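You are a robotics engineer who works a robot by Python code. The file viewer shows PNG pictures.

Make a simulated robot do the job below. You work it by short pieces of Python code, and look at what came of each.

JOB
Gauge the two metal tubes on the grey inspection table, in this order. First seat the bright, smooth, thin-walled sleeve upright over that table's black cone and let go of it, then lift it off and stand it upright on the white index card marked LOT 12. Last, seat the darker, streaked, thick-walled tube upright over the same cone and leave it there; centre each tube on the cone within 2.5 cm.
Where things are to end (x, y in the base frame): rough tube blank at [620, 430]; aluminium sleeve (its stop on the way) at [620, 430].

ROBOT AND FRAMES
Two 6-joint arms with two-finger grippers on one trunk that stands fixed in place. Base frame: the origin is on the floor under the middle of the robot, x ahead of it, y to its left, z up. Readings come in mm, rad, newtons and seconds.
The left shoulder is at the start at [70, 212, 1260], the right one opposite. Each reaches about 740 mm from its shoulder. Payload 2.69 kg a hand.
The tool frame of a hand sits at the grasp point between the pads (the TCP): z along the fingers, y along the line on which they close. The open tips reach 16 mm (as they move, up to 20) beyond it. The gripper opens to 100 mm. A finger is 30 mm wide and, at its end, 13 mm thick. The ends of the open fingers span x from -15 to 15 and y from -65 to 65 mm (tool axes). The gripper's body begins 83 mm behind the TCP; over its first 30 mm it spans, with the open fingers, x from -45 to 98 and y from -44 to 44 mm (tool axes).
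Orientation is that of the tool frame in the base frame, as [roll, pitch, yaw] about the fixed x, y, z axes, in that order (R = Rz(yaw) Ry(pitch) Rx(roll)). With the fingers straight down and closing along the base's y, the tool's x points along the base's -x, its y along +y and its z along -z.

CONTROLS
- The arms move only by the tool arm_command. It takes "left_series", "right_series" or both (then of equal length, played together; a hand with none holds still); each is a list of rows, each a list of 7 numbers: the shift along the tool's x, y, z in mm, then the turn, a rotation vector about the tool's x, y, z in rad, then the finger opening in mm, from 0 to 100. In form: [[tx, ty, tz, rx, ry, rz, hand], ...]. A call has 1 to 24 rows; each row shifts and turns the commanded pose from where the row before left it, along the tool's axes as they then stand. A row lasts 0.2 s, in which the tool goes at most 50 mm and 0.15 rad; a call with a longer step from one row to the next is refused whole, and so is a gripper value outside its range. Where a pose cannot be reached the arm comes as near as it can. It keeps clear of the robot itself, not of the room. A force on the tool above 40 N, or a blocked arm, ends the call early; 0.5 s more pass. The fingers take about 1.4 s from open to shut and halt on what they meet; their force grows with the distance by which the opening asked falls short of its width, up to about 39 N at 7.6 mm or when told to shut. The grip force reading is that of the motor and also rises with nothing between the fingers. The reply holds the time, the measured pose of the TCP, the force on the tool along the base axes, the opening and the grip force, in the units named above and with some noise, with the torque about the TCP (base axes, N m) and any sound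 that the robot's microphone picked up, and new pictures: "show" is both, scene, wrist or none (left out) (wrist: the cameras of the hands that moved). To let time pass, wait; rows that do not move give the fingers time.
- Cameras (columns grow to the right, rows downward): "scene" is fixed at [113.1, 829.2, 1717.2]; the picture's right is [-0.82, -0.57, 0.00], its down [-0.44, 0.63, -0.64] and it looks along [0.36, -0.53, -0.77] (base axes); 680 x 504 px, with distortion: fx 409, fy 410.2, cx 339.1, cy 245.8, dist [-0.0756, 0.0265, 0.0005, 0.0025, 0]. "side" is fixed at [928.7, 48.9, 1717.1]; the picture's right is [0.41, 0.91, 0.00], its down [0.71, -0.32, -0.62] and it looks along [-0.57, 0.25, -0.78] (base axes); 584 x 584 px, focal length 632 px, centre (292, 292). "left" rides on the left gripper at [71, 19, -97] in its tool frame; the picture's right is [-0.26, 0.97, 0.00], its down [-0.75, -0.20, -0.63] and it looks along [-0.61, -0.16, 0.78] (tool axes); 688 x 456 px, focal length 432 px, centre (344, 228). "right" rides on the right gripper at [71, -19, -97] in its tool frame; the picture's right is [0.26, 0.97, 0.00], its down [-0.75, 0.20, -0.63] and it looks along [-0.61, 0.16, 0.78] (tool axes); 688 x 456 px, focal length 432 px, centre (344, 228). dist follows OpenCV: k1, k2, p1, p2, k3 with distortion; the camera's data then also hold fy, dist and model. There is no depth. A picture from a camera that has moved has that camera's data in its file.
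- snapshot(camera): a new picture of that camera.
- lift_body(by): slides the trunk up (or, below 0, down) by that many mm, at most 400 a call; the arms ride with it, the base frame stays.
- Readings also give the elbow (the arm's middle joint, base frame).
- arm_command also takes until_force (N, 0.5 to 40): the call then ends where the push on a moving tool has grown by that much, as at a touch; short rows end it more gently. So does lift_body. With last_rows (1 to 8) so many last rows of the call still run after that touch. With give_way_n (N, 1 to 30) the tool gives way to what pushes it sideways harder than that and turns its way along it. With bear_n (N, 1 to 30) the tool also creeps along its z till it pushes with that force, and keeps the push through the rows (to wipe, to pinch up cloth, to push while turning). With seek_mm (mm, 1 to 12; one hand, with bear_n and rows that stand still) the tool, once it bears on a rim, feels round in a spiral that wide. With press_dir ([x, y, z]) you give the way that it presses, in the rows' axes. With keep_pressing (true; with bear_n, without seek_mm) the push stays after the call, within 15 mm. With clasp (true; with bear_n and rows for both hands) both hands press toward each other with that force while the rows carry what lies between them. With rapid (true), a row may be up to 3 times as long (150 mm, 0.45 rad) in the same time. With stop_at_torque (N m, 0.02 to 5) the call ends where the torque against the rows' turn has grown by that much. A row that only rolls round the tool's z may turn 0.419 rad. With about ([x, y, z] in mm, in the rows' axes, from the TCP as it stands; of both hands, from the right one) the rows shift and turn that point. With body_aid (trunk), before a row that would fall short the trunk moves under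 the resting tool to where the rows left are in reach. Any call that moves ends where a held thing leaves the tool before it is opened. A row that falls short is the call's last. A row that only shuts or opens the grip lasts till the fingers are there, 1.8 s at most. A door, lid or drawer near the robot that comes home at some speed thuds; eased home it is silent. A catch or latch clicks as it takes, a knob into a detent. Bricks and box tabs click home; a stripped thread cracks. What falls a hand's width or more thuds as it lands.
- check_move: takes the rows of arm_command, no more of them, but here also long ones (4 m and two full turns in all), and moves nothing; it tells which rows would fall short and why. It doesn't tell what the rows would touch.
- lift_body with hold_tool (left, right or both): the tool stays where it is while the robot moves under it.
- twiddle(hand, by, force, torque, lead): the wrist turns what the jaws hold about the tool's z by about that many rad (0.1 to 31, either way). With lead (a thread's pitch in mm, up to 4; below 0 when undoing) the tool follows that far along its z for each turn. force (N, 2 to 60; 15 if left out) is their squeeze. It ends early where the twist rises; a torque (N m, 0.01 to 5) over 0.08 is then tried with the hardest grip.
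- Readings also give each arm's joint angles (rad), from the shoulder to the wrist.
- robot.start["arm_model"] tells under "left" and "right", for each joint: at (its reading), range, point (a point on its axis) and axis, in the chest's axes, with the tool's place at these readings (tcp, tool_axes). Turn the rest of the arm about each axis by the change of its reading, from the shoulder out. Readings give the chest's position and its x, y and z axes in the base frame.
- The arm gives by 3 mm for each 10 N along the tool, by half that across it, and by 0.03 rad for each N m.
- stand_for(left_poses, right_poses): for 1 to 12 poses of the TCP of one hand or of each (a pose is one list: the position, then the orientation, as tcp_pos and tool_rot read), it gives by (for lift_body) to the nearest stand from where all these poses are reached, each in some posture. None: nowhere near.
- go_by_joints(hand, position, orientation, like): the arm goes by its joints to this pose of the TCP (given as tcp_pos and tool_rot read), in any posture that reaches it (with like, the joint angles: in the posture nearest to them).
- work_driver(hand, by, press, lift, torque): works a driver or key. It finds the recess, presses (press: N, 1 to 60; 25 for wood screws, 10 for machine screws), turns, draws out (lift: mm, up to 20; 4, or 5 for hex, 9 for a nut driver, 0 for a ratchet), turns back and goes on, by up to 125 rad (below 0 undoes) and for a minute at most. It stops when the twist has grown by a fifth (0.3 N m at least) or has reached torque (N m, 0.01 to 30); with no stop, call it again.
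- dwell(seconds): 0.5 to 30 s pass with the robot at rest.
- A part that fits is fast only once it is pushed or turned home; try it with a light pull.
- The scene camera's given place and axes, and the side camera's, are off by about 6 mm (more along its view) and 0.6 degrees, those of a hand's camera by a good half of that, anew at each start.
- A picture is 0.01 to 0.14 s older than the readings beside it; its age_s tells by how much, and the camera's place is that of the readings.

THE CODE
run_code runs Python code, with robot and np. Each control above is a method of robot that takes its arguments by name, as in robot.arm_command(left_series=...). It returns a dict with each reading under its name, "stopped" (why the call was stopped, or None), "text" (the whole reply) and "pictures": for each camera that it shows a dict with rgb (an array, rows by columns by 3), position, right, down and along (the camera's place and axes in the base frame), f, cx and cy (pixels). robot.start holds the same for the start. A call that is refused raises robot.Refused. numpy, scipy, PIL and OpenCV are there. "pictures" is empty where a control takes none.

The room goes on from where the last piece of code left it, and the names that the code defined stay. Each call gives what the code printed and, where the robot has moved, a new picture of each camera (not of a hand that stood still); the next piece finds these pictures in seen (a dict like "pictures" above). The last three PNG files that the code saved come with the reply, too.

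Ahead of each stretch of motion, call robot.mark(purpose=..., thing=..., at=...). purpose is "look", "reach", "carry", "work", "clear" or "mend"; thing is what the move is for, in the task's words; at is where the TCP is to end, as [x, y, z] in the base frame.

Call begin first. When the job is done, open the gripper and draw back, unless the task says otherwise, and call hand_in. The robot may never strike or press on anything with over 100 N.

Request:
begin()

```text
The code runs in /workdir/runs/start0.
time: 0.0
left_tcp_pos: [255.2, 282.2, 1146.5]
left_tool_rot: [-3.14, 0.0, -3.14]
left_ft_force: [-0.6, 0.3, 0.9]
left_ft_torque: [-0.01, 0.01, 0.01]
left_gripper_width: 100.0
left_finger_force: 0.1
left_joint angles: [-0.003, 2.241, 0.0, 2.318, -1.045, 1.131, -2.513]
left_elbow: [96.8, 439.7, 1439.1]
right_tcp_pos: [527.3, 4.6, 1284.3]
right_tool_rot: [-3.141, -0.001, 3.141]
right_ft_force: [-0.1, -0.8, -0.6]
right_ft_torque: [0.0, -0.02, 0.01]
right_gripper_width: 100.1
right_finger_force: 0.1
right_joint angles: [2.014, 0.134, 0.0, 0.084, -2.733, 2.011, -2.8]
right_elbow: [331.6, -114.5, 1413.2]
trunk travel left (down, up): [-818.0, 122.0]
chest position: [-0.2, 0.9, 1260.4]
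chest axes: [[1.0, 0.0004, -0.0001], [-0.0004, 1.0, -0.0002], [0.0001, 0.0002, 1.0]]
at 0 s; pictures: scene, right, left, side
```

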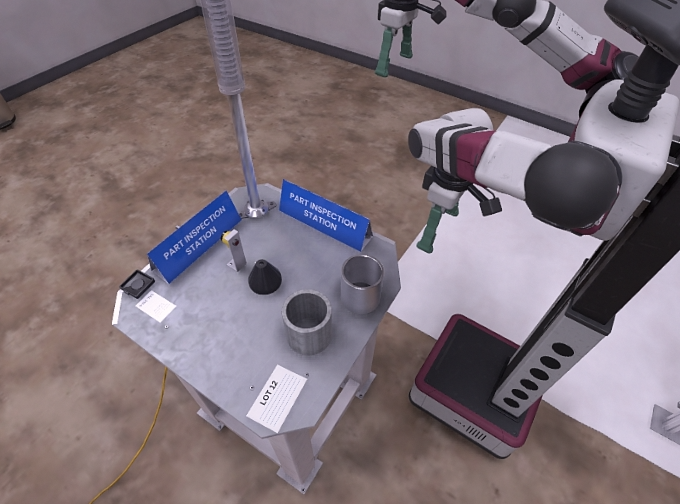

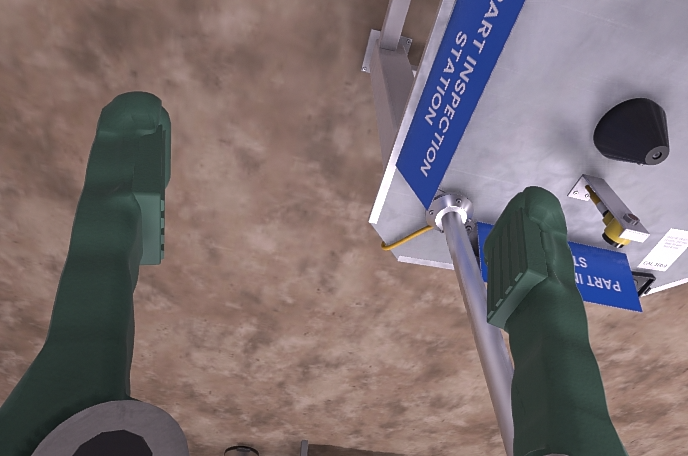

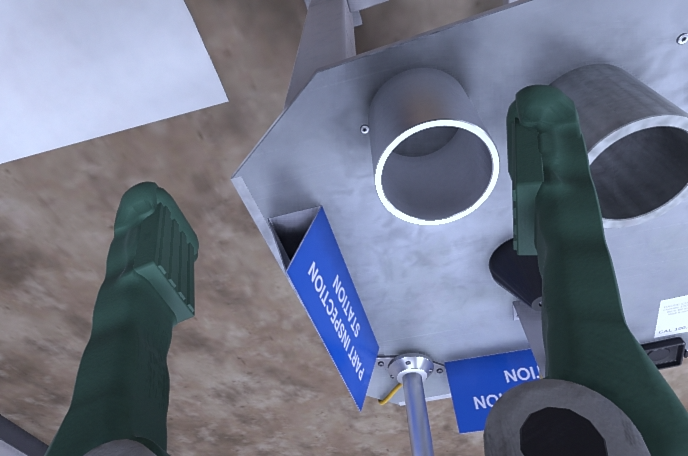

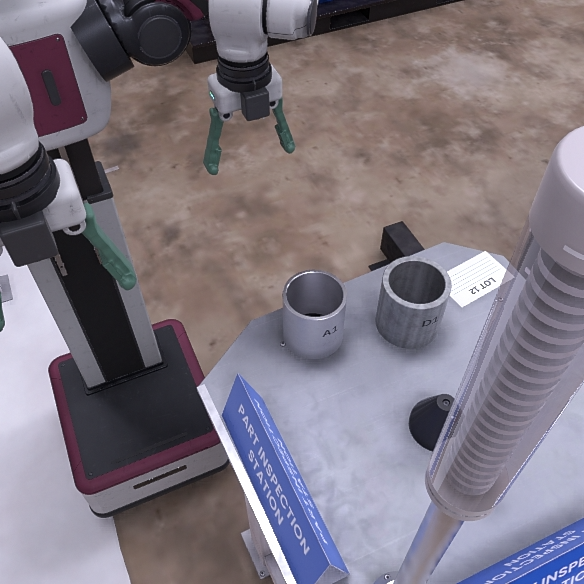

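```python
import cv2, os
from PIL import Image
P0=robot.start['pictures']
for k,v in P0.items():
    print(k,{a:b for a,b in v.items() if a!='rgb'})
print({k:v for k,v in robot.start.items() if k not in('pictures','text')})
def crop(p,box,s,name):
    im=Image.fromarray(p['rgb']).crop(box); im=im.resize((im.width*s,im.height*s),Image.BICUBIC); im.save(name)
crop(P0['scene'],(200,200,420,450),4,'a.png')
crop(P0['side'],(260,230,540,480),4,'b.png')
crop(P0['left'],(340,30,688,340),3,'c.png')
print(os.listdir('.'))
```

```text
scene {'position': array([ 113.1,  829.2, 1717.2]), 'right': array([-0.8245, -0.5658,  0.    ]), 'down': array([-0.4356,  0.6348, -0.6382]), 'along': array([ 0.3611, -0.5262, -0.7699]), 'f': 409.0, 'cx': 339.1, 'cy': 245.8, 'fy': 410.2, 'dist': array([-0.0756,  0.0265,  0.0005,  0.0025,  0.    ]), 'model': 'radial', 'age_s': 0.033}
right {'position': array([ 458.1,  -16.8, 1381.5]), 'right': array([-2.592e-01,  9.659e-01, -4.000e-04]), 'down': array([0.7504, 0.2017, 0.6294]), 'along': array([ 0.6081,  0.1628, -0.7771]), 'f': 431.7, 'cx': 344.0, 'cy': 228.0, 'age_s': 0.034}
left {'position': array([ 186. ,  301.5, 1244.2]), 'right': array([ 2.586e-01,  9.660e-01, -8.000e-04]), 'down': array([ 0.7512, -0.2005,  0.6289]), 'along': array([ 0.6073, -0.1632, -0.7775]), 'f': 431.7, 'cx': 344.0, 'cy': 228.0, 'age_s': 0.035}
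side {'position': array([ 928.7,   48.9, 1717.1]), 'right': array([0.4076, 0.9132, 0.    ]), 'down': array([ 0.7148, -0.319 , -0.6224]), 'along': array([-0.5683,  0.2537, -0.7827]), 'f': 632.2, 'cx': 292.0, 'cy': 292.0, 'age_s': 0.039}
{'stopped': None, 'time': 0.0, 'left_tcp_pos': [255.2, 282.2, 1146.5], 'left_tool_rot': [-3.14, 0.0, -3.14], 'left_ft_force': [-0.6, 0.3, 0.9], 'left_ft_torque': [-0.01, 0.01, 0.01], 'left_gripper_width': 100.0, 'left_finger_force': 0.1, 'left_joint angles': [-0.003, 2.241, 0.0, 2.318, -1.045, 1.131, -2.513], 'left_elbow': [96.8, 439.7, 1439.1], 'right_tcp_pos': [527.3, 4.6, 1284.3], 'right_tool_rot': [-3.141, -0.001, 3.141], 'right_ft_force': [-0.1, -0.8, -0.6], 'right_ft_torque': [0.0, -0.02, 0.01], 'right_gripper_width': 100.1, 'right_finger_force': 0.1, 'right_joint angles': [2.014, 0.134, 0.0, 0.084, -2.733, 2.011, -2.8], 'right_elbow': [331.6, -114.5, 1413.2], 'trunk travel left (down, up)': [-818.0, 122.0], 'chest position': [-0.2, 0.9, 1260.4], 'chest axes': [[1.0, 0.0004, -0.0001], [-0.0004, 1.0, -0.0002], [0.0001, 0.0002, 1.0]], 'arm_model': {'left': {'at': [-0.00367, 2.2417, 0.0, 2.31832, -1.04632, 1.13167, -2.5138], 'range': [[-1.15192, 2.96706], [-0.40143, 2.56563], [0.0, 0.0], [0.03491, 2.51327], [-2.86234, 2.86234], [-2.00713, 2.00713], [-3.00197, 3.00197]], 'point': [[69.8, 147.7, 0.1], [69.7, 212.0, 0.1], [69.9, 279.5, 53.8], [97.6, 437.2, 178.9], [171.5, 413.0, 159.4], [255.3, 281.9, 91.3], [255.4, 282.0, 36.3]], 'axis': [[0.0, -0.9553, -0.2957], [1.0, 0.0011, -0.0034], [0.0, 0.0, 0.0], [-0.0034, 0.6219, -0.7831], [-0.7325, 0.5316, 0.4253], [0.5876, 0.8092, 0.0006], [-0.0002, -0.0006, 1.0]], 'slides': [False, False, False, False, False, False, False], 'tcp': [255.4, 282.0, -113.7], 'tool_axes': [[-1.0, 0.0002, -0.0002], [0.0002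, 1.0, 0.0006], [0.0002, 0.0006, -1.0]]}, 'right': {'at': [2.01324, 0.13369, 0.0, 0.08343, -2.73353, 2.00992, -2.79933], 'range': [[-1.15192, 2.96706], [-0.40143, 2.56563], [0.0, 0.0], [0.03491, 2.51327], [-2.86234, 2.86234], [-2.00713, 2.00713], [-3.00197, 3.00197]], 'point': [[69.8, -148.3, 0.0], [87.0, -204.5, 25.9], [163.9, -180.1, 56.5], [331.5, -115.8, 151.7], [409.5, -99.6, 160.9], [526.8, 2.6, 229.0], [526.8, 2.6, 174.0]], 'axis': [[0.0, -0.9554, 0.2953], [0.4283, -0.2669, -0.8633], [0.0, 0.0, 0.0], [0.1495, -0.9213, 0.3589], [0.8524, 0.3041, 0.4255], [-0.336, 0.9419, 0.0001], [0.0003, 0.0002, -1.0]], 'slides': [False, False, False, False, False, False, False], 'tcp': [526.9, 2.7, 24.0], 'tool_axes': [[-1.0, -0.0004, -0.0003], [-0.0004, 1.0, 0.0002], [0.0003, 0.0002, -1.0]]}}}
['now.json', '.link', '.new', 'a.png', '.mark', 'c.png', '.shown', 'printed.txt', 'pics', 'b.png']
at 0 s; pictures: a.png, b.png, c.png
```

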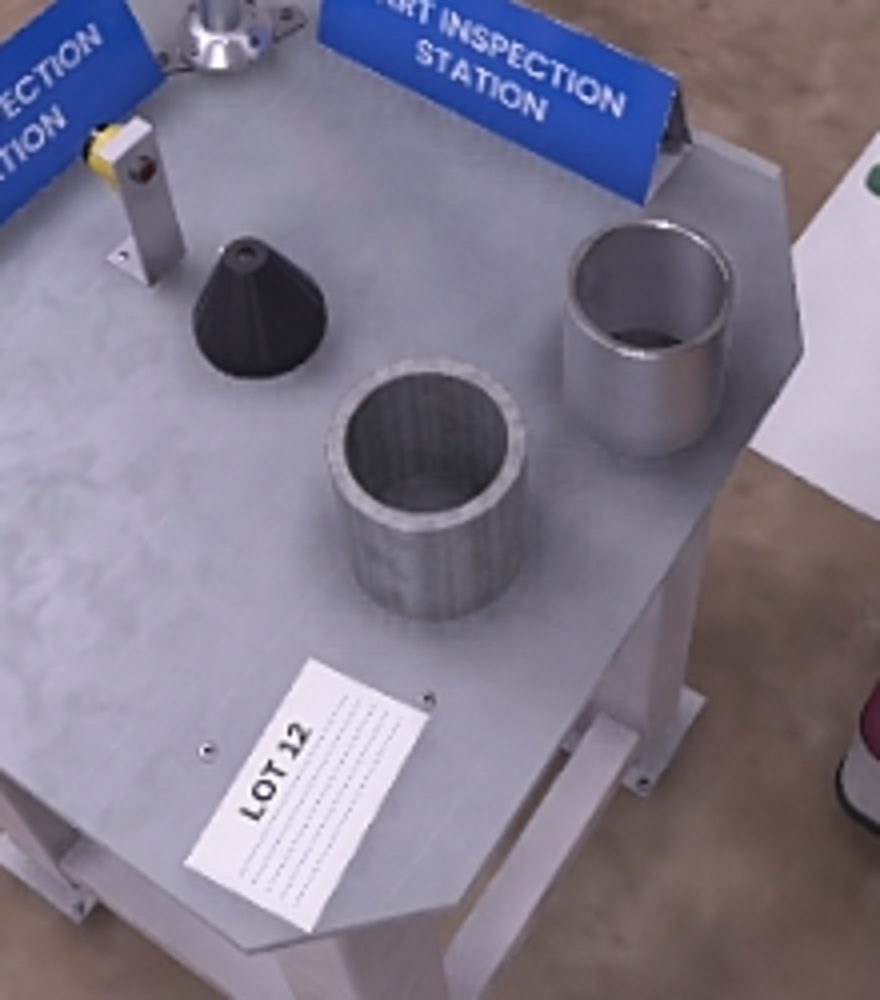

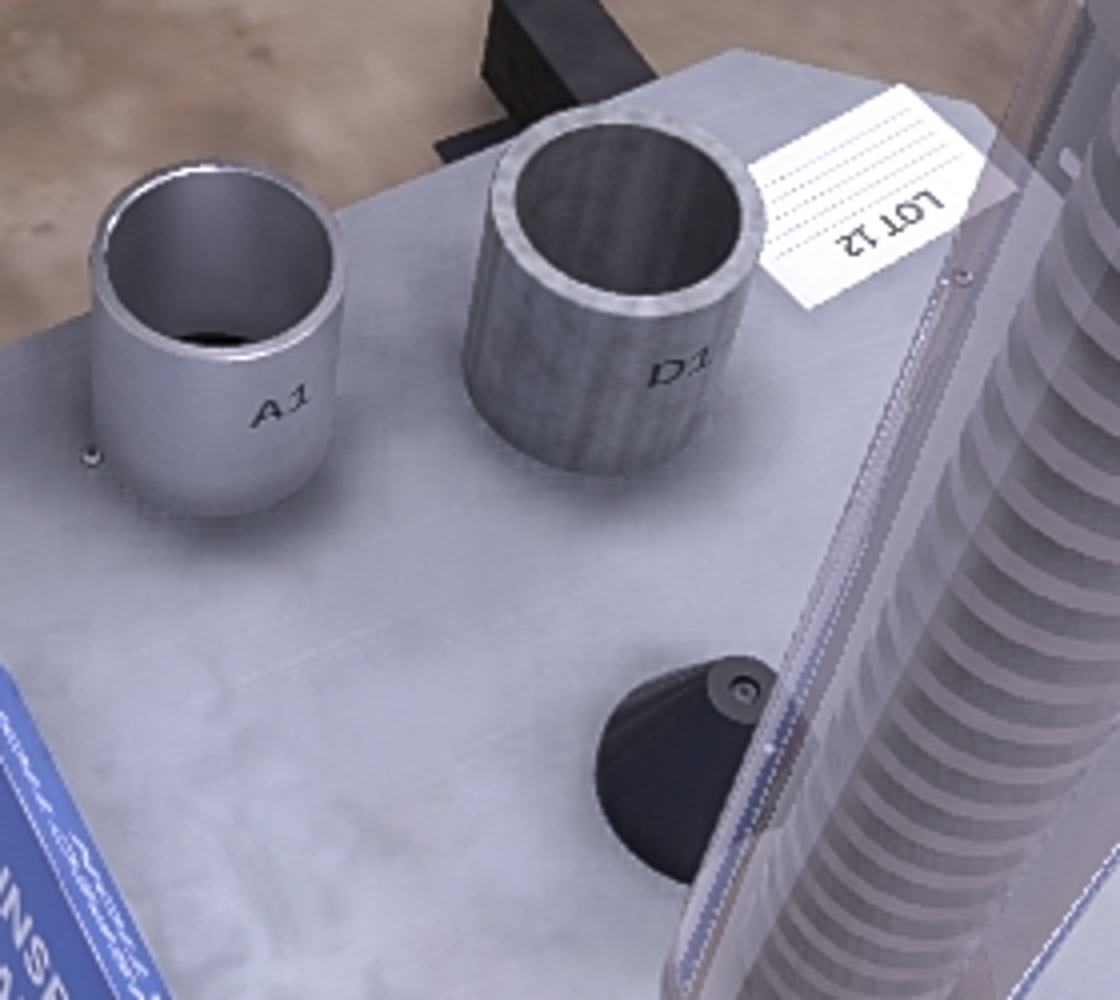

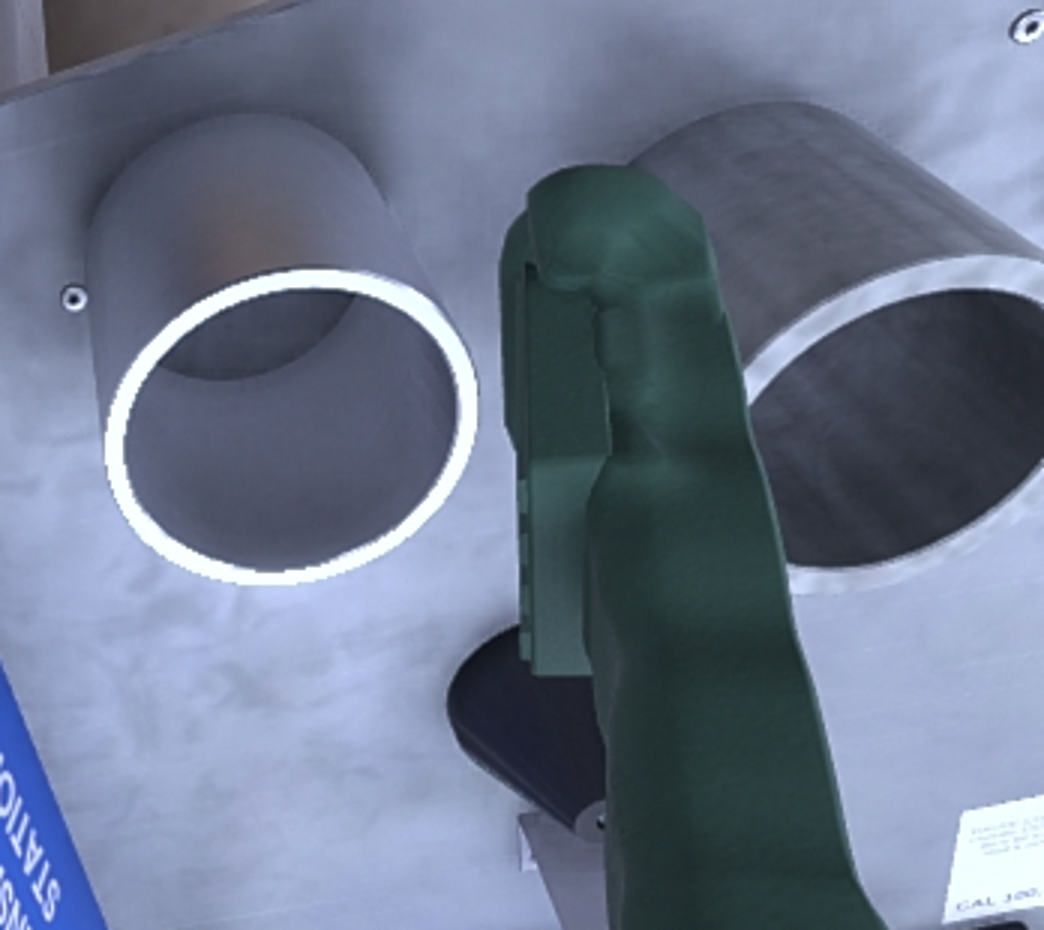

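```python
from scipy.optimize import least_squares
from scipy.spatial.transform import Rotation as Ro
def ray(p,u,v):
    K=np.array([[p['f'],0,p['cx']],[0,p.get('fy',p['f']),p['cy']],[0,0,1.]])
    d=p.get('dist',np.zeros(5))
    x,y=cv2.undistortPoints(np.array([[[u,v]]],float),K,np.array(d,float))[0,0]
    r=x*p['right']+y*p['down']+p['along']
    return np.array(p['position'],float), r/np.linalg.norm(r)
def proj(p,X):
    X=np.atleast_2d(X)-p['position']
    c=np.stack([X@p['right'],X@p['down'],X@p['along']],1)
    K=np.array([[p['f'],0,p['cx']],[0,p.get('fy',p['f']),p['cy']],[0,0,1.]])
    return cv2.projectPoints(c,np.zeros(3),np.zeros(3),K,np.array(p.get('dist',np.zeros(5)),float))[0][:,0]
def onz(p,u,v,z):
    o,r=ray(p,u,v); return o+r*(z-o[2])/r[2]
def tri(obs):
    A=np.zeros((3,3));b=np.zeros(3);rs=[]
    for p,u,v in obs:
        o,r=ray(p,u,v);M=np.eye(3)-np.outer(r,r);A+=M;b+=M@o;rs.append((o,M))
    X=np.linalg.solve(A,b)
    return X.round(1),[round(np.linalg.norm(M@(X-o)),1) for o,M in rs]
S,D,L,R=P0['scene'],P0['side'],P0['left'],P0['right']
a=lambda u,v:(S,200+u/4-.5,200+v/4-.5)
b=lambda u,v:(D,260+u/4-.5,230+v/4-.5)
c=lambda u,v:(L,340+u/3-.5,30+v/3-.5)
print('cone top',tri([a(245,254),b(743,690),c(603,822),(R,657,155)]))
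print('sleeve top',tri([a(651,288),b(218,260),c(291,427)]))
print('tube top',tri([a(427,443),b(627,208)]))
print('card1',tri([a(310,658),b(810,309)]))
print('card2',tri([a(185,864),b(1018,187)]))
print('card3',tri([a(311,933),b(901,84)]))
print('screw',tri([a(207,750),b(963,277)]))
print('screw2',tri([a(429,699),c(1029,25)]))
print('screw3',tri([b(92,457),c(74,298)]))
crop(R,(540,70,688,320),5,'a.png')
crop(S,(100,170,300,350),5,'b.png')
```

```text
cone top (array([618. , 428.5, 907.8]), [np.float64(5.9), np.float64(2.8), np.float64(5.1), np.float64(2.6)])
sleeve top (array([386.4, 329.1, 940.7]), [np.float64(3.5), np.float64(2.3), np.float64(3.0)])
tube top (array([430.1, 489.4, 944.3]), [np.float64(2.5), np.float64(2.5)])
card1 (array([443.3, 592.8, 838.6]), [np.float64(2.6), np.float64(2.6)])
card2 (array([423.4, 718.8, 838.4]), [np.float64(3.5), np.float64(3.5)])
card3 (array([347.8, 707.6, 836.6]), [np.float64(2.9), np.float64(2.9)])
screw (array([455.5, 665.9, 837.4]), [np.float64(3.4), np.float64(3.4)])
screw2 (array([377.4, 572.1, 826.1]), [np.float64(1.4), np.float64(1.4)])
screw3 (array([383.8, 272.1, 837.6]), [np.float64(2.5), np.float64(2.5)])
at 0 s; pictures: a.png, b.png
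```

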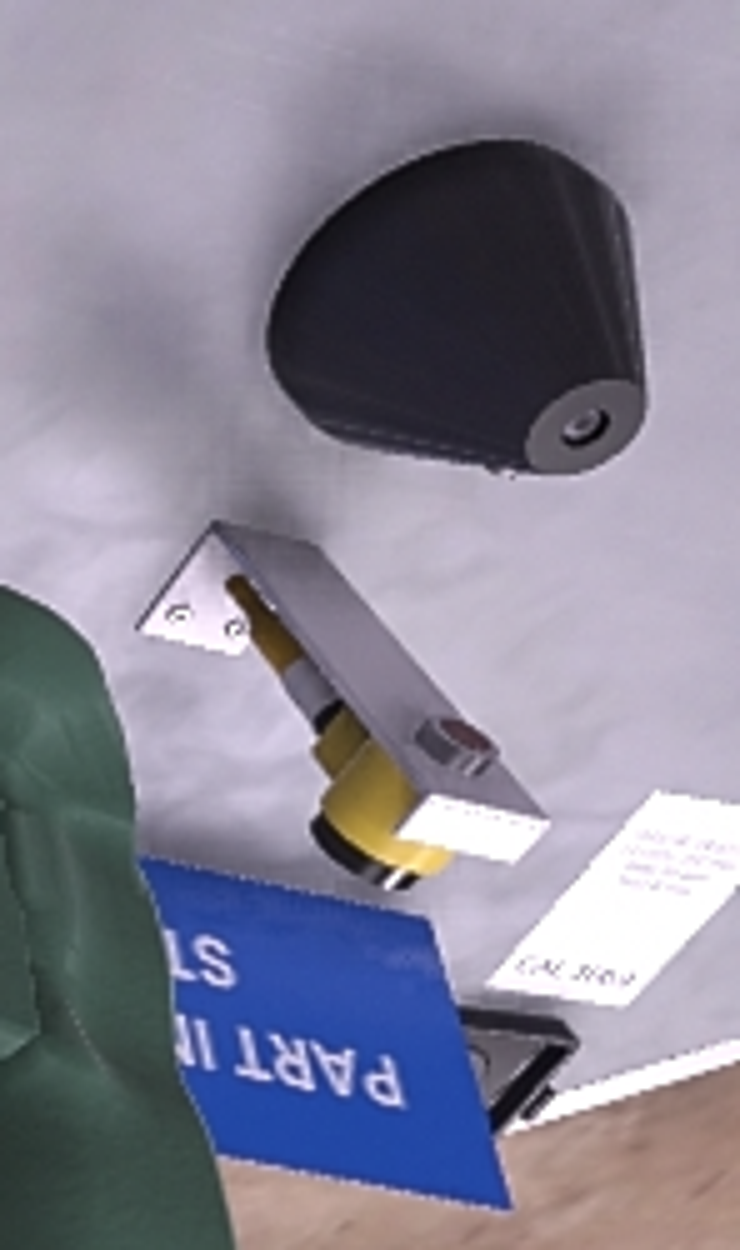

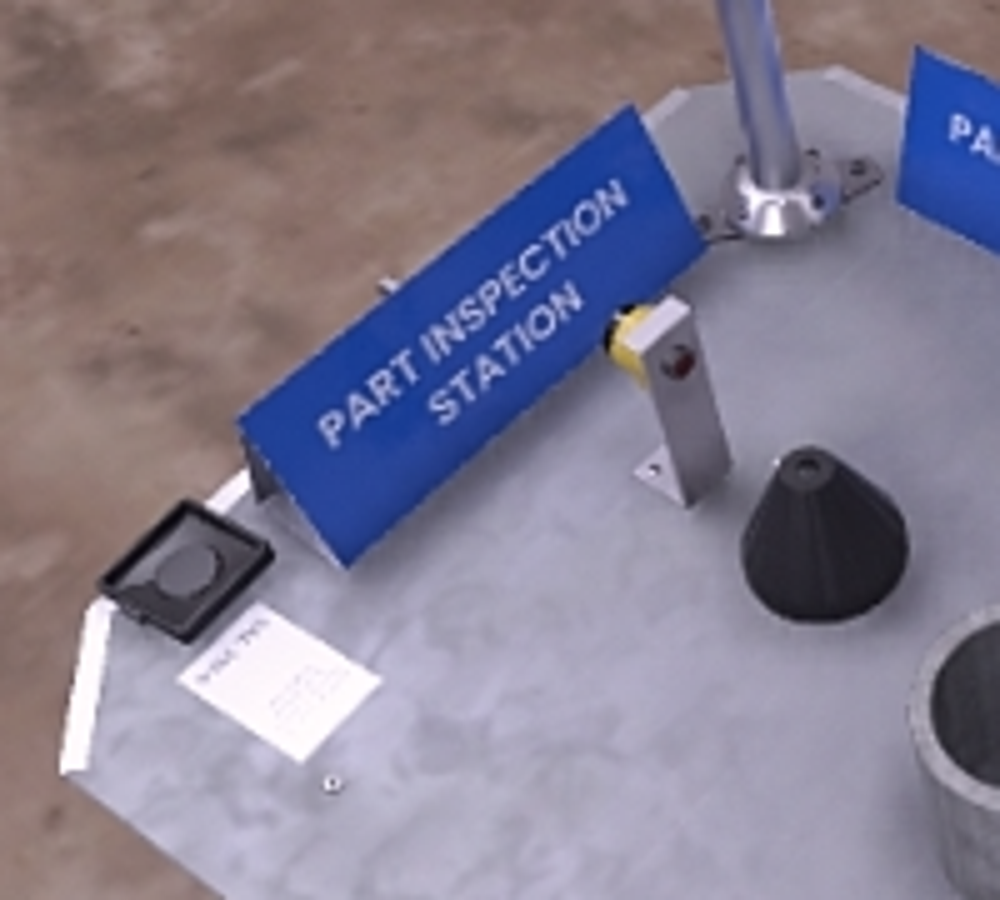

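```python
r5=lambda u,v:(R,540+u/5-.5,70+v/5-.5)
s5=lambda u,v:(S,100+u/5-.5,170+v/5-.5)
cams={'S':S,'D':D,'L':L,'R':R}
def nm(p): return [k for k,v in cams.items() if v is p][0]
pts={'cone':[s5(806,469),b(743,690),c(603,822),r5(585,426)],
'card1':[a(310,658),b(810,309)],'card2':[a(185,864),b(1018,187)],'card3':[a(311,933),b(901,84)],
'sc1':[a(207,750),b(963,277)],'sc2':[a(429,699),c(1029,25)],'sc3':[b(92,457),c(74,298)],
'cal1':[s5(258,601),r5(486,987),c(943,921)],'cal2':[s5(177,680),r5(628,1005)],'cal3':[s5(382,680),r5(660,791),c(962,812)],
'sen1':[s5(692,309),r5(430,795)],'sen2':[s5(642,354),r5(551,821)],'senb':[s5(733,466),r5(216,520),c(521,814)]}
flat=['card1','card2','card3','sc1','sc2','sc3','cal1','cal2','cal3']
circ={ # name: (centre key, z key, r key, obs)
'so':('s','sz','sro',[a(567,287),a(735,290),a(650,218),a(652,359),b(90,260),b(347,260),b(218,160),b(218,361),c(105,445),c(478,400),c(310,268),c(275,586)]),
'si':('s','sz','sri',[b(107,260),b(333,260),b(218,347),c(123,445),c(458,405),c(315,288),c(275,570)]),
'sb':('s','tz','sro',[a(640,458),b(212,516),c(255,112),c(150,145),c(340,142)]),
'to':('t','ttz','tro',[a(327,445),a(527,443),a(427,357),a(427,530),b(490,205),b(766,215),b(625,103),b(635,316),c(980,254),c(830,595),c(830,303),c(950,560)]),
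'ti':('t','ttz','tri',[a(344,443),a(509,442),a(427,372),a(427,513),b(515,205),b(741,212),b(625,123),b(632,294),c(975,289),c(830,567),c(850,326),c(950,536)]),
'tb':('t','tz','tro',[a(435,619),b(600,474),b(500,436),c(780,101),c(680,128)]),
'cb':('c','tz','cr',[s5(742,548),s5(909,545),s5(825,623),b(595,775),b(640,862),r5(268,335),r5(500,139),r5(350,203),c(447,705),c(490,638)]),
}
def adj(p,d):
    q=dict(p);Rm=Ro.from_rotvec(d[3:]).as_matrix()
    q['position']=p['position']+d[:3]
    for k in('right','down','along'):q[k]=Rm@p[k]
    return q
g0=dict(sx=386,sy=329,tx=430,ty=489,sz=941,ttz=944,tz=837,sro=48,sri=43,tro=55,tri=45,cr=38)
gk=list(g0);pk=list(pts)
x0=np.concatenate([np.zeros(24),[g0[k] for k in gk]]+[tri(pts[k])[0] for k in pk])
def unpack(x):
    C={k:adj(cams[k],x[6*i:6*i+6]) for i,k in enumerate(cams)}
    g=dict(zip(gk,x[24:24+len(gk)]));X=dict(zip(pk,x[24+len(gk):].reshape(-1,3)))
    g['cx'],g['cy']=X['cone'][:2]
    return C,g,X
def res(x):
    C,g,X=unpack(x);r=[]
    for i,k in enumerate(cams):
        s=1 if k in'SD' else .55
        r+=list(x[6*i:6*i+3]/(4.5*s))+list(x[6*i+3:6*i+6]/(0.007*s))
    for k in pk:
        for p,u,v in pts[k]: r+=list((proj(C[nm(p)],X[k])[0]-[u,v])/0.6)
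    for k in flat:r.append((X[k][2]-g['tz']-.5)/.7)
    for k,(ck,zk,rk,obs) in circ.items():
        for p,u,v in obs:
            Y=onz(C[nm(p)],u,v,g[zk]);sc=np.linalg.norm(Y-p['position'])/p['f']
            r.append((np.hypot(Y[0]-g[ck+'x'],Y[1]-g[ck+'y'])-g[rk])/sc/.7)
    return np.array(r)
sol=least_squares(res,x0,loss='soft_l1',x_scale='jac')
C,g,X=unpack(sol.x)
print({k:round(v,1) for k,v in g.items()});print({k:v.round(1) for k,v in X.items()});print(sol.x[:24].reshape(4,6).round(3));print(np.abs(res(sol.x)).max(),res(sol.x).std())
c4=onz(C['S'],*a(431,713)[1:],g['tz']);print(c4,(c4+X['card1']+X['card2']+X['card3'])/4)
cov=np.linalg.inv(sol.jac.T@sol.jac);print(dict(zip(gk,np.sqrt(np.diag(cov))[24:].round(1))))
def ring(cx,cy,z,r): t=np.linspace(0,2*np.pi,90);return np.stack([cx+r*np.cos(t),cy+r*np.sin(t),0*t+z],1)
def overlay(p,box,s,rings,name):
    im=Image.fromarray(p['rgb']).crop(box); im=np.array(im.resize((im.width*s,im.height*s),Image.BICUBIC))
    for rg in rings:
        for u,v in proj(p,rg): cv2.circle(im,(int((u+.5-box[0])*s),int((v+.5-box[1])*s)),1,(255,0,0),-1)
    Image.fromarray(im).save(name)
rings=[ring(g[ck+'x'],g[ck+'y'],g[zk],g[rk]) for ck,zk,rk,_ in circ.values()]
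overlay(C['S'],(200,200,420,450),4,rings,'a.png');overlay(C['D'],(260,230,540,480),4,rings,'b.png');overlay(C['L'],(340,30,688,340),3,rings,'c.png')
```

```text
{'sx': np.float64(386.7), 'sy': np.float64(325.9), 'tx': np.float64(429.8), 'ty': np.float64(483.6), 'sz': np.float64(948.8), 'ttz': np.float64(948.7), 'tz': np.float64(839.1), 'sro': np.float64(49.8), 'sri': np.float64(44.3), 'tro': np.float64(53.6), 'tri': np.float64(43.8), 'cr': np.float64(42.6), 'cx': np.float64(617.0), 'cy': np.float64(425.6)}
{'cone': array([617. , 425.6, 913.1]), 'card1': array([442. , 586.5, 839.9]), 'card2': array([422.1, 711.7, 839.7]), 'card3': array([347. , 700.3, 839.5]), 'sc1': array([454.2, 658.9, 839.6]), 'sc2': array([373.2, 566. , 839.7]), 'sc3': array([385. , 271.4, 839.6]), 'cal1': array([840.1, 620.2, 839.4]), 'cal2': array([835.5, 675. , 839.4]), 'cal3': array([749.7, 613.7, 839.7]), 'sen1': array([697.1, 411.4, 966.5]), 'sen2': array([696.6, 446.7, 966.3]), 'senb': array([696.6, 412.6, 839.7])}
[[ 2.327e+00 -9.370e-01 -2.447e+00 -1.100e-02  5.000e-03  1.000e-03]
 [-1.770e-01  2.560e-01  1.610e+00 -3.000e-03 -0.000e+00  1.000e-03]
 [-8.810e-01  7.910e-01 -2.380e-01  3.000e-03 -8.000e-03 -1.000e-03]
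 [ 3.110e-01 -5.390e-01  3.180e-01  4.000e-03 -6.000e-03  1.000e-03]]
3.0040501650717033 0.5617497530350762
[367.05427416 571.53291855 839.1192663 ] [394.53125796 642.51620575 839.55783776]
{'sx': np.float64(2.3), 'sy': np.float64(2.3), 'tx': np.float64(2.3), 'ty': np.float64(2.6), 'sz': np.float64(3.3), 'ttz': np.float64(3.3), 'tz': np.float64(4.0), 'sro': np.float64(0.4), 'sri': np.float64(0.4), 'tro': np.float64(0.4), 'tri': np.float64(0.4), 'cr': np.float64(0.7)}
at 0 s; pictures: a.png, b.png, c.png
```

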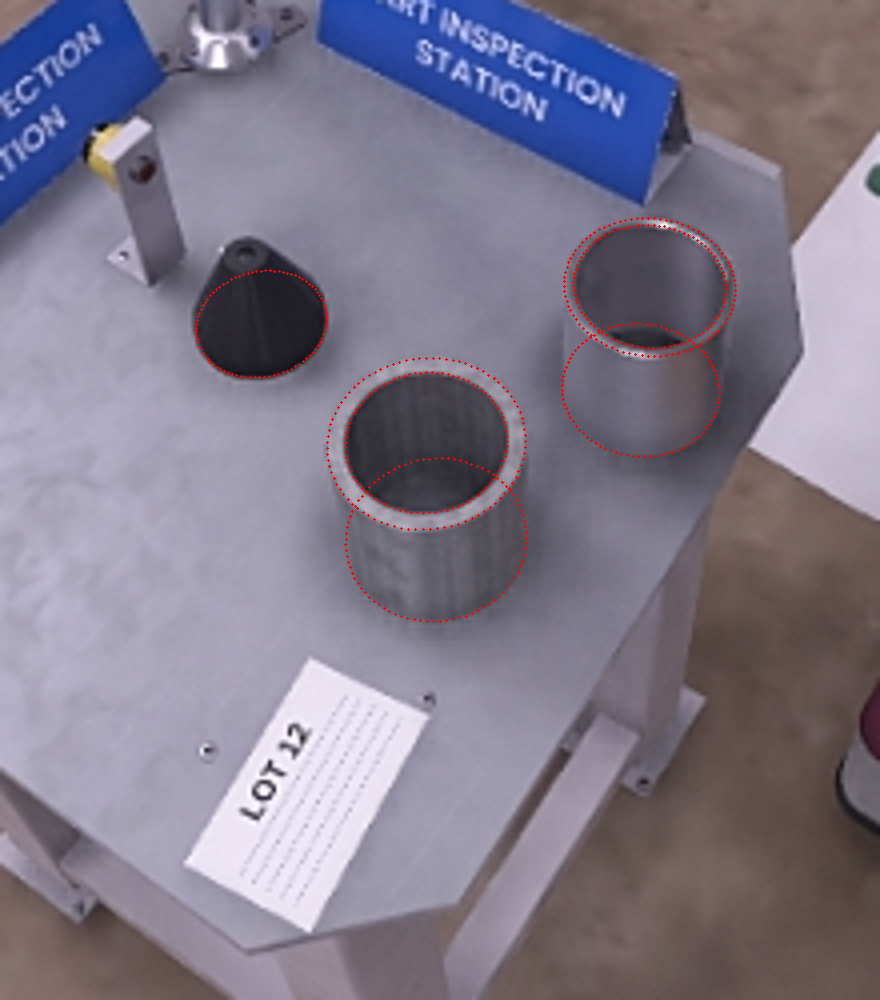

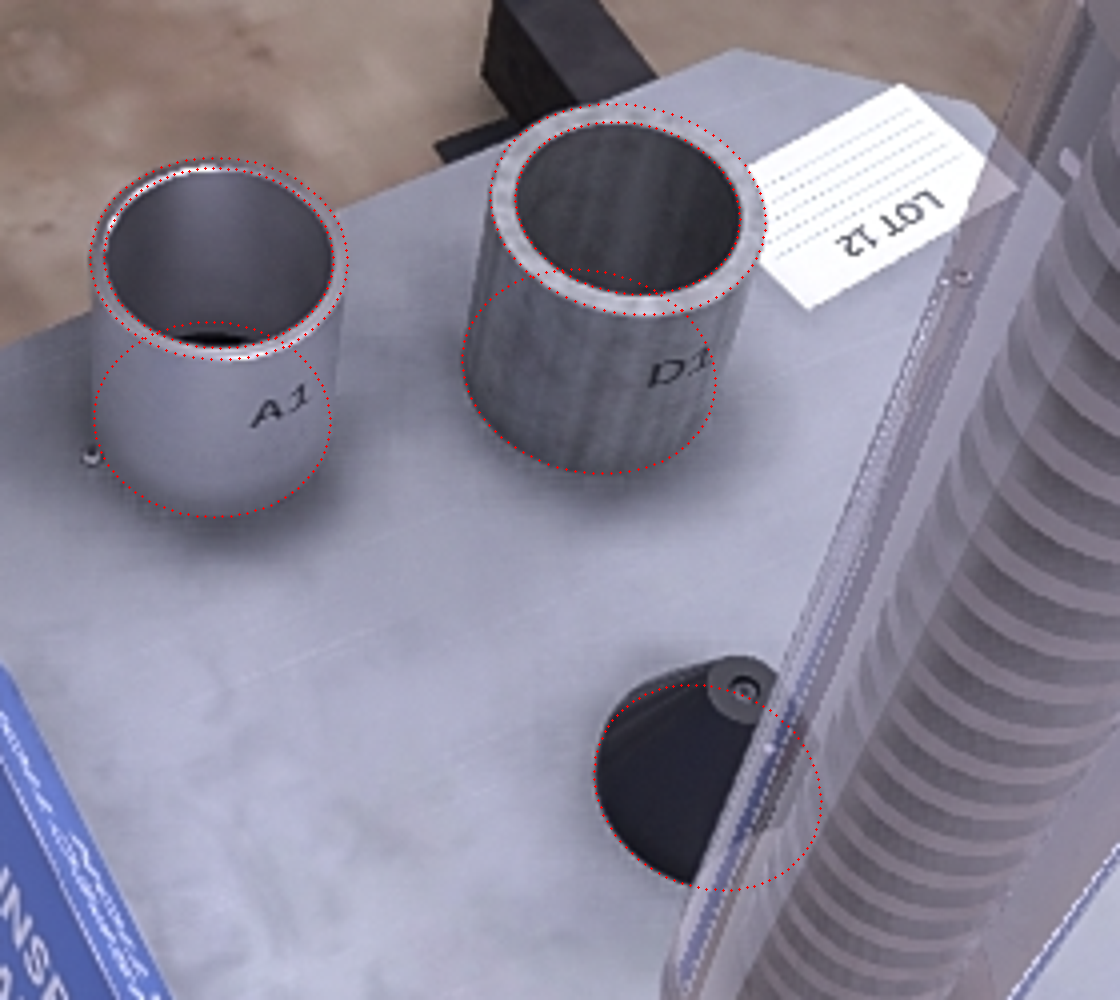

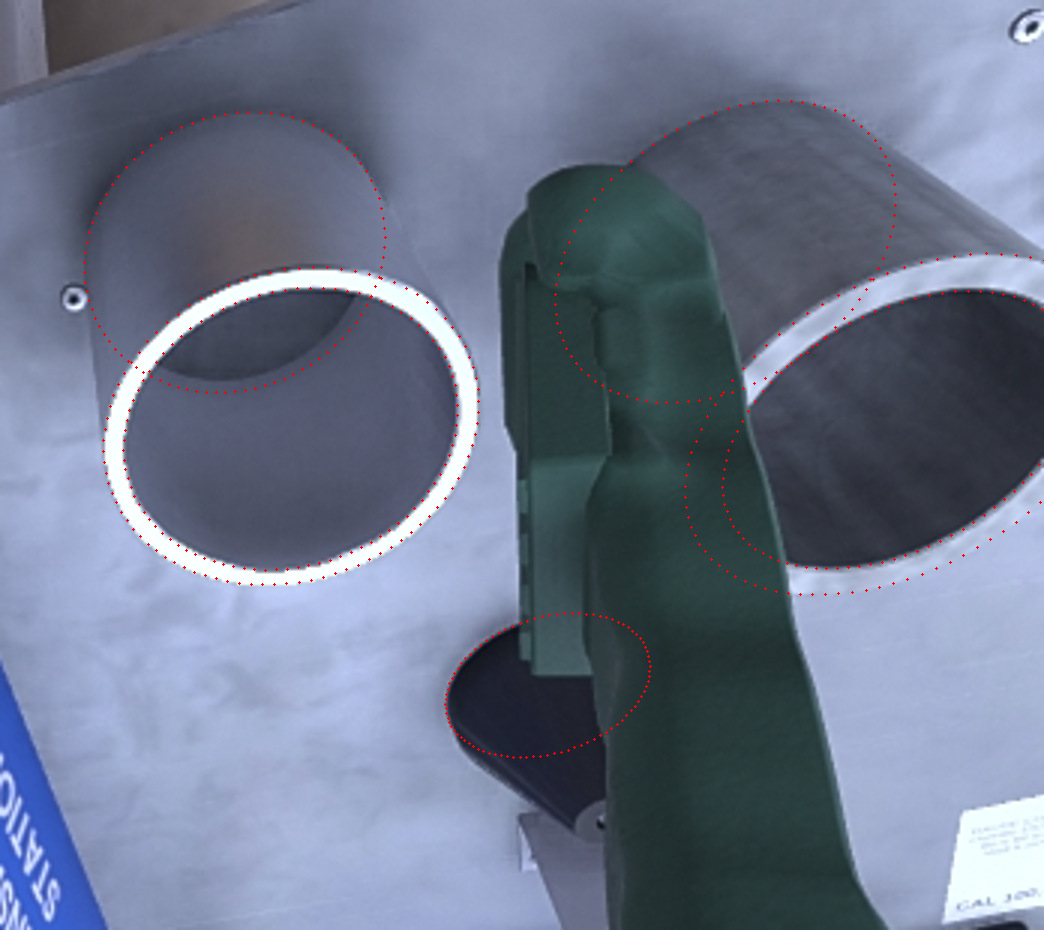

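```python
def Rtool(yaw,tilt=0,lean=0):
    # yaw: turn about base z from start; tilt about tool y; lean about tool x
    return Ro.from_euler('z',yaw,degrees=True)*Ro.from_matrix(np.diag([-1.,1,-1]))*Ro.from_euler('y',tilt,degrees=True)*Ro.from_euler('x',lean,degrees=True)
def pose(p,Rt): return [float(x) for x in p]+[float(x) for x in Rt.as_euler('xyz')]
cone=np.array([618,427.])
for yaw in(-69,111):
  for rr in (47,):
    d=np.array([np.cos(np.radians(21)),np.sin(np.radians(21))])
    p=cone-rr*d
    for zs in([929],[1020],[929,1020]):
        r=robot.stand_for(left_poses=[pose([*p,z],Rtool(yaw)) for z in zs]);print(yaw,zs,r['text'])
for tilt in(-10,-15,-20,-25):
    Rt=Rtool(21,tilt);print(Rt.as_matrix()[:,2].round(2))
    p=cone-47*Rt.as_matrix()[:2,1]
    print(tilt,robot.stand_for(left_poses=[pose([*p,z],Rt) for z in (929,1020)])['text'])
M=robot.start['arm_model']['left']
def fk(q):
    T=np.eye(4);out=[]
    for i in range(7):
        ax=np.array(M['axis'][i]);pt=np.array(M['point'][i]);out.append(T[:3,:3]@pt+T[:3,3])
        if not ax.any():continue
        Rm=Ro.from_rotvec(ax/np.linalg.norm(ax)*(q[i]-M['at'][i])).as_matrix()
        A=np.eye(4);A[:3,:3]=Rm;A[:3,3]=pt-Rm@pt;T=T@A
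    return T[:3,:3]@np.array(M['tcp'])+T[:3,3],T[:3,:3]@np.array(M['tool_axes']).T,out
lo=np.array(M['range'])[:,0]-1e-6;hi=np.array(M['range'])[:,1]+1e-6
def ik(p,Rt,q0,cz=1260.4):
    def f(q):
        P,Rm,_=fk(q);return np.concatenate([P+[0,.9,cz]-p,200*(Ro.from_matrix(Rm)*Rt.inv()).as_rotvec()])
    s=least_squares(f,np.clip(q0,lo+1e-7,hi-1e-7),bounds=(lo,hi));return s.x,np.linalg.norm(s.fun)
q=np.array(M['at'])
for cz in(1260,1200,1160,1120):
  q=np.array(M['at']);print('cz',cz)
  for p,yaw in(([300,300,1060],-35),([343,309,1000],-69),([343,309,929],-69),([450,350,1020],-69),([574,410,1020],-69),([574,410,929],-69)):
    q,e=ik(np.array(p),Rtool(yaw),q,cz);print(p,q.round(2),round(e,1),(fk(q)[2][3]+[0,0,cz]).round())
```

```text
-69 [929] by: None
-69 [1020] by: None
-69 [929, 1020] by: None
111 [929] by: None
111 [1020] by: None
111 [929, 1020] by: None
[ 0.16  0.06 -0.98]
-10 by: None
[ 0.24  0.09 -0.97]
-15 by: None
[ 0.32  0.12 -0.94]
-20 by: None
[ 0.39  0.15 -0.91]
-25 by: -100.0
cz 1260
[300, 300, 1060] [-0.55  2.57  0.    2.28 -1.26  0.46 -3.  ] 26.9 [ 180.  380. 1464.]
[343, 309, 1000] [-0.78  2.57  0.    2.21 -1.94  0.12 -3.  ] 75.2 [ 205.  388. 1438.]
[343, 309, 929] [-0.98  2.57  0.    2.08 -2.01 -0.06 -3.  ] 98.9 [ 222.  397. 1410.]
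[450, 350, 1020] [-0.8   2.57  0.    1.97 -1.97 -0.01 -3.  ] 121.4 [ 207.  389. 1435.]
[574, 410, 1020] [-0.91  2.57  0.    1.65 -2.01 -0.23 -3.  ] 186.9 [ 217.  394. 1419.]
[574, 410, 929] [-1.06  2.57  0.    1.6  -1.99 -0.33 -3.  ] 213.1 [ 227.  401. 1398.]
cz 1200
[300, 300, 1060] [ 0.45  1.32  0.    2.18 -1.49  2.   -2.94] 10.5 [ 168.  482. 1155.]
[343, 309, 1000] [ 0.41  1.18  0.    2.43 -1.68  2.01 -3.  ] 106.0 [ 176.  470. 1117.]
[343, 309, 929] [ 0.25  1.08  0.    2.46 -1.88  2.01 -3.  ] 129.6 [ 152.  462. 1078.]
[450, 350, 1020] [ 0.52  1.13  0.    2.18 -1.84  2.01 -3.  ] 169.7 [ 199.  460. 1118.]
[574, 410, 1020] [ 0.42  1.18  0.    1.98 -2.11  1.63 -3.  ] 247.5 [ 177.  469. 1118.]
[574, 410, 929] [ 0.24  1.1   0.    1.98 -2.28  1.49 -3.  ] 258.8 [ 149.  464. 1082.]
cz 1160
[300, 300, 1060] [ 0.54  1.41  0.    2.14 -1.37  2.   -2.92] 14.4 [ 170.  485. 1147.]
[343, 309, 1000] [ 0.51  1.23  0.    2.4  -1.57  2.01 -3.  ] 98.0 [ 187.  472. 1101.]
[343, 309, 929] [ 0.34  1.14  0.    2.45 -1.77  2.01 -3.  ] 114.9 [ 166.  467. 1060.]
[450, 350, 1020] [ 0.59  1.18  0.    2.16 -1.76  2.01 -3.  ] 165.0 [ 206.  463. 1099.]
[574, 410, 1020] [ 0.56  1.15  0.    1.92 -2.05  1.77 -3.  ] 245.3 [ 204.  461. 1088.]
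[574, 410, 929] [ 0.28  1.17  0.    2.01 -2.2   1.5  -3.  ] 252.7 [ 152.  473. 1064.]
cz 1120
[300, 300, 1060] [ 0.63  1.49  0.    2.09 -1.26  2.01 -2.93] 20.5 [ 166.  487. 1137.]
[343, 309, 1000] [ 0.61  1.29  0.    2.35 -1.46  2.01 -3.  ] 93.9 [ 194.  474. 1086.]
[343, 309, 929] [ 0.44  1.19  0.    2.43 -1.66  2.01 -3.  ] 103.8 [ 179.  470. 1043.]
[450, 350, 1020] [ 0.67  1.23  0.    2.12 -1.68  2.01 -3.  ] 163.1 [ 211.  465. 1079.]
[574, 410, 1020] [ 0.7   1.13  0.    1.86 -1.99  1.9  -3.  ] 244.4 [ 227.  452. 1062.]
[574, 410, 929] [ 0.38  1.19  0.    1.99 -2.13  1.59 -3.  ] 248.4 [ 170.  471. 1036.]
at 0 s; pictures: scene, side
```

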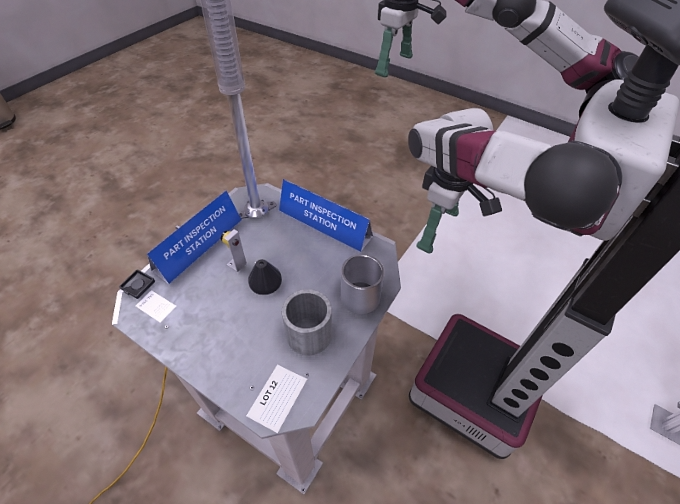

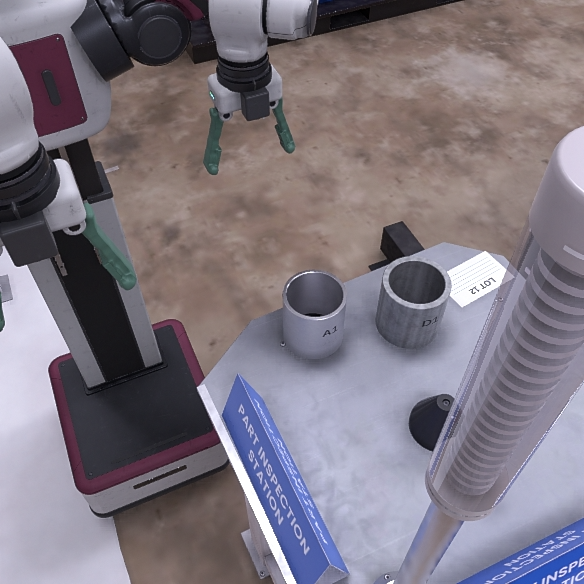

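```python
rng=np.random.default_rng(0)
def allik(p,Rt,cz,n=12):
    out=[]
    for i in range(n):
        q,e=ik(np.array(p),Rt,rng.uniform(lo,hi),cz)
        if not any(np.abs(q-o[0]).max()<.05 for o in out): out.append((q,e))
    return sorted(out,key=lambda o:o[1])
for cz in(1200,1160,1120,1080,1040):
    o=allik([574,410,929],Rtool(111),cz,8)
    print(cz,[(q.round(2).tolist(),round(e,1)) for q,e in o[:2]])
for cz in(1260,1160,1120):
  for tilt in (-15,-20,-25,-30,-35):
    Rt=Rtool(21,tilt);p=cone-47*Rt.as_matrix()[:2,1]
    o=allik([*p,929],Rt,cz,6)
    print(cz,tilt,[(q.round(2).tolist(),round(e,1)) for q,e in o[:2]])
```

```text
1200 [([1.12, 0.53, 0.0, 0.48, 0.39, -1.66, 1.76], np.float64(1.6)), ([1.12, 0.73, 0.0, 0.29, -2.68, 1.55, -1.63], np.float64(5.2))]
1160 [([1.14, 0.56, 0.0, 0.59, 0.41, -1.8, 1.78], np.float64(0.7)), ([1.33, 0.55, -0.0, 0.16, 0.35, -1.59, 1.68], np.float64(2.2))]
1120 [([1.2, 0.58, 0.0, 0.62, 0.41, -1.89, 1.79], np.float64(0.3)), ([1.43, 0.57, 0.0, 0.11, 0.33, -1.64, 1.67], np.float64(2.6))]
1080 [([1.29, 0.61, -0.0, 0.58, 0.4, -1.95, 1.78], np.float64(0.4)), ([1.31, 0.81, 0.0, 0.35, -2.74, 1.82, -1.63], np.float64(2.8))]
1040 [([1.49, 0.62, 0.0, 0.29, 0.32, -1.87, 1.7], np.float64(0.0)), ([1.54, 0.62, -0.0, 0.18, 0.3, -1.81, 1.68], np.float64(0.5))]
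1260 -15 [([1.04, 0.39, -0.0, 0.44, 0.27, -1.23, 0.28], np.float64(9.2)), ([1.13, 0.61, -0.0, 0.04, -2.63, 1.01, 3.0], np.float64(17.0))]
1260 -20 [([0.97, 0.38, -0.0, 0.57, 0.24, -1.23, 0.31], np.float64(1.4)), ([0.94, 0.58, 0.0, 0.5, -2.74, 1.17, -3.0], np.float64(10.3))]
1260 -25 [([0.86, 0.37, 0.0, 0.77, 0.2, -1.24, 0.36], np.float64(0.0)), ([1.11, 0.6, 0.0, 0.04, -2.62, 0.88, 3.0], np.float64(15.8))]
1260 -30 [([0.78, 0.36, 0.0, 0.91, 0.15, -1.21, 0.39], np.float64(0.0)), ([1.1, 0.59, -0.0, 0.04, -2.61, 0.8, 3.0], np.float64(24.0))]
1260 -35 [([0.7, 0.34, 0.0, 1.01, 0.09, -1.15, 0.42], np.float64(0.0)), ([1.15, 0.4, -0.0, 0.03, 2.86, 0.68, -2.51], np.float64(70.7))]
1160 -15 [([1.14, 0.46, 0.0, 0.63, 0.3, -1.55, 0.29], np.float64(0.2)), ([1.08, 0.67, -0.0, 0.59, -2.72, 1.49, -3.0], np.float64(11.2))]
1160 -20 [([1.02, 0.46, -0.0, 0.87, 0.28, -1.58, 0.34], np.float64(0.4)), ([1.02, 0.68, -0.0, 0.7, -2.7, 1.47, -2.99], np.float64(3.5))]
1160 -25 [([0.92, 0.45, 0.0, 1.04, 0.25, -1.57, 0.38], np.float64(0.0)), ([0.94, 0.68, 0.0, 0.84, -2.69, 1.45, -2.96], np.float64(0.0))]
1160 -30 [([0.85, 0.44, -0.0, 1.16, 0.21, -1.53, 0.4], np.float64(0.0)), ([1.38, 0.44, 0.0, 0.03, 0.23, -1.08, 0.22], np.float64(38.7))]
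1160 -35 [([0.78, 0.42, 0.0, 1.26, 0.17, -1.48, 0.43], np.float64(0.0)), ([0.79, 0.69, -0.0, 1.1, -2.71, 1.37, -2.86], np.float64(0.0))]
1120 -15 [([1.19, 0.49, 0.0, 0.67, 0.31, -1.65, 0.29], np.float64(0.0)), ([1.48, 0.47, -0.0, 0.03, 2.86, 1.31, -2.8], np.float64(105.0))]
1120 -20 [([1.07, 0.48, -0.0, 0.91, 0.3, -1.68, 0.35], np.float64(0.0)), ([1.08, 0.71, -0.0, 0.73, -2.7, 1.56, -2.99], np.float64(3.5))]
1120 -25 [([0.98, 0.48, 0.0, 1.08, 0.27, -1.67, 0.38], np.float64(0.0)), ([1.38, 0.7, 0.0, 0.04, -2.72, 1.22, 3.0], np.float64(32.2))]
1120 -30 [([0.91, 0.47, 0.0, 1.2, 0.24, -1.63, 0.41], np.float64(0.0)), ([1.46, 0.47, 0.0, 0.03, 0.23, -1.17, 0.21], np.float64(40.8))]
1120 -35 [([0.85, 0.73, 0.0, 1.13, -2.68, 1.46, -2.86], np.float64(0.0)), ([1.08, 0.75, 0.0, 0.57, -2.54, 1.31, 3.0], np.float64(55.1))]
at 0 s; pictures: none, as the robot has not moved
```

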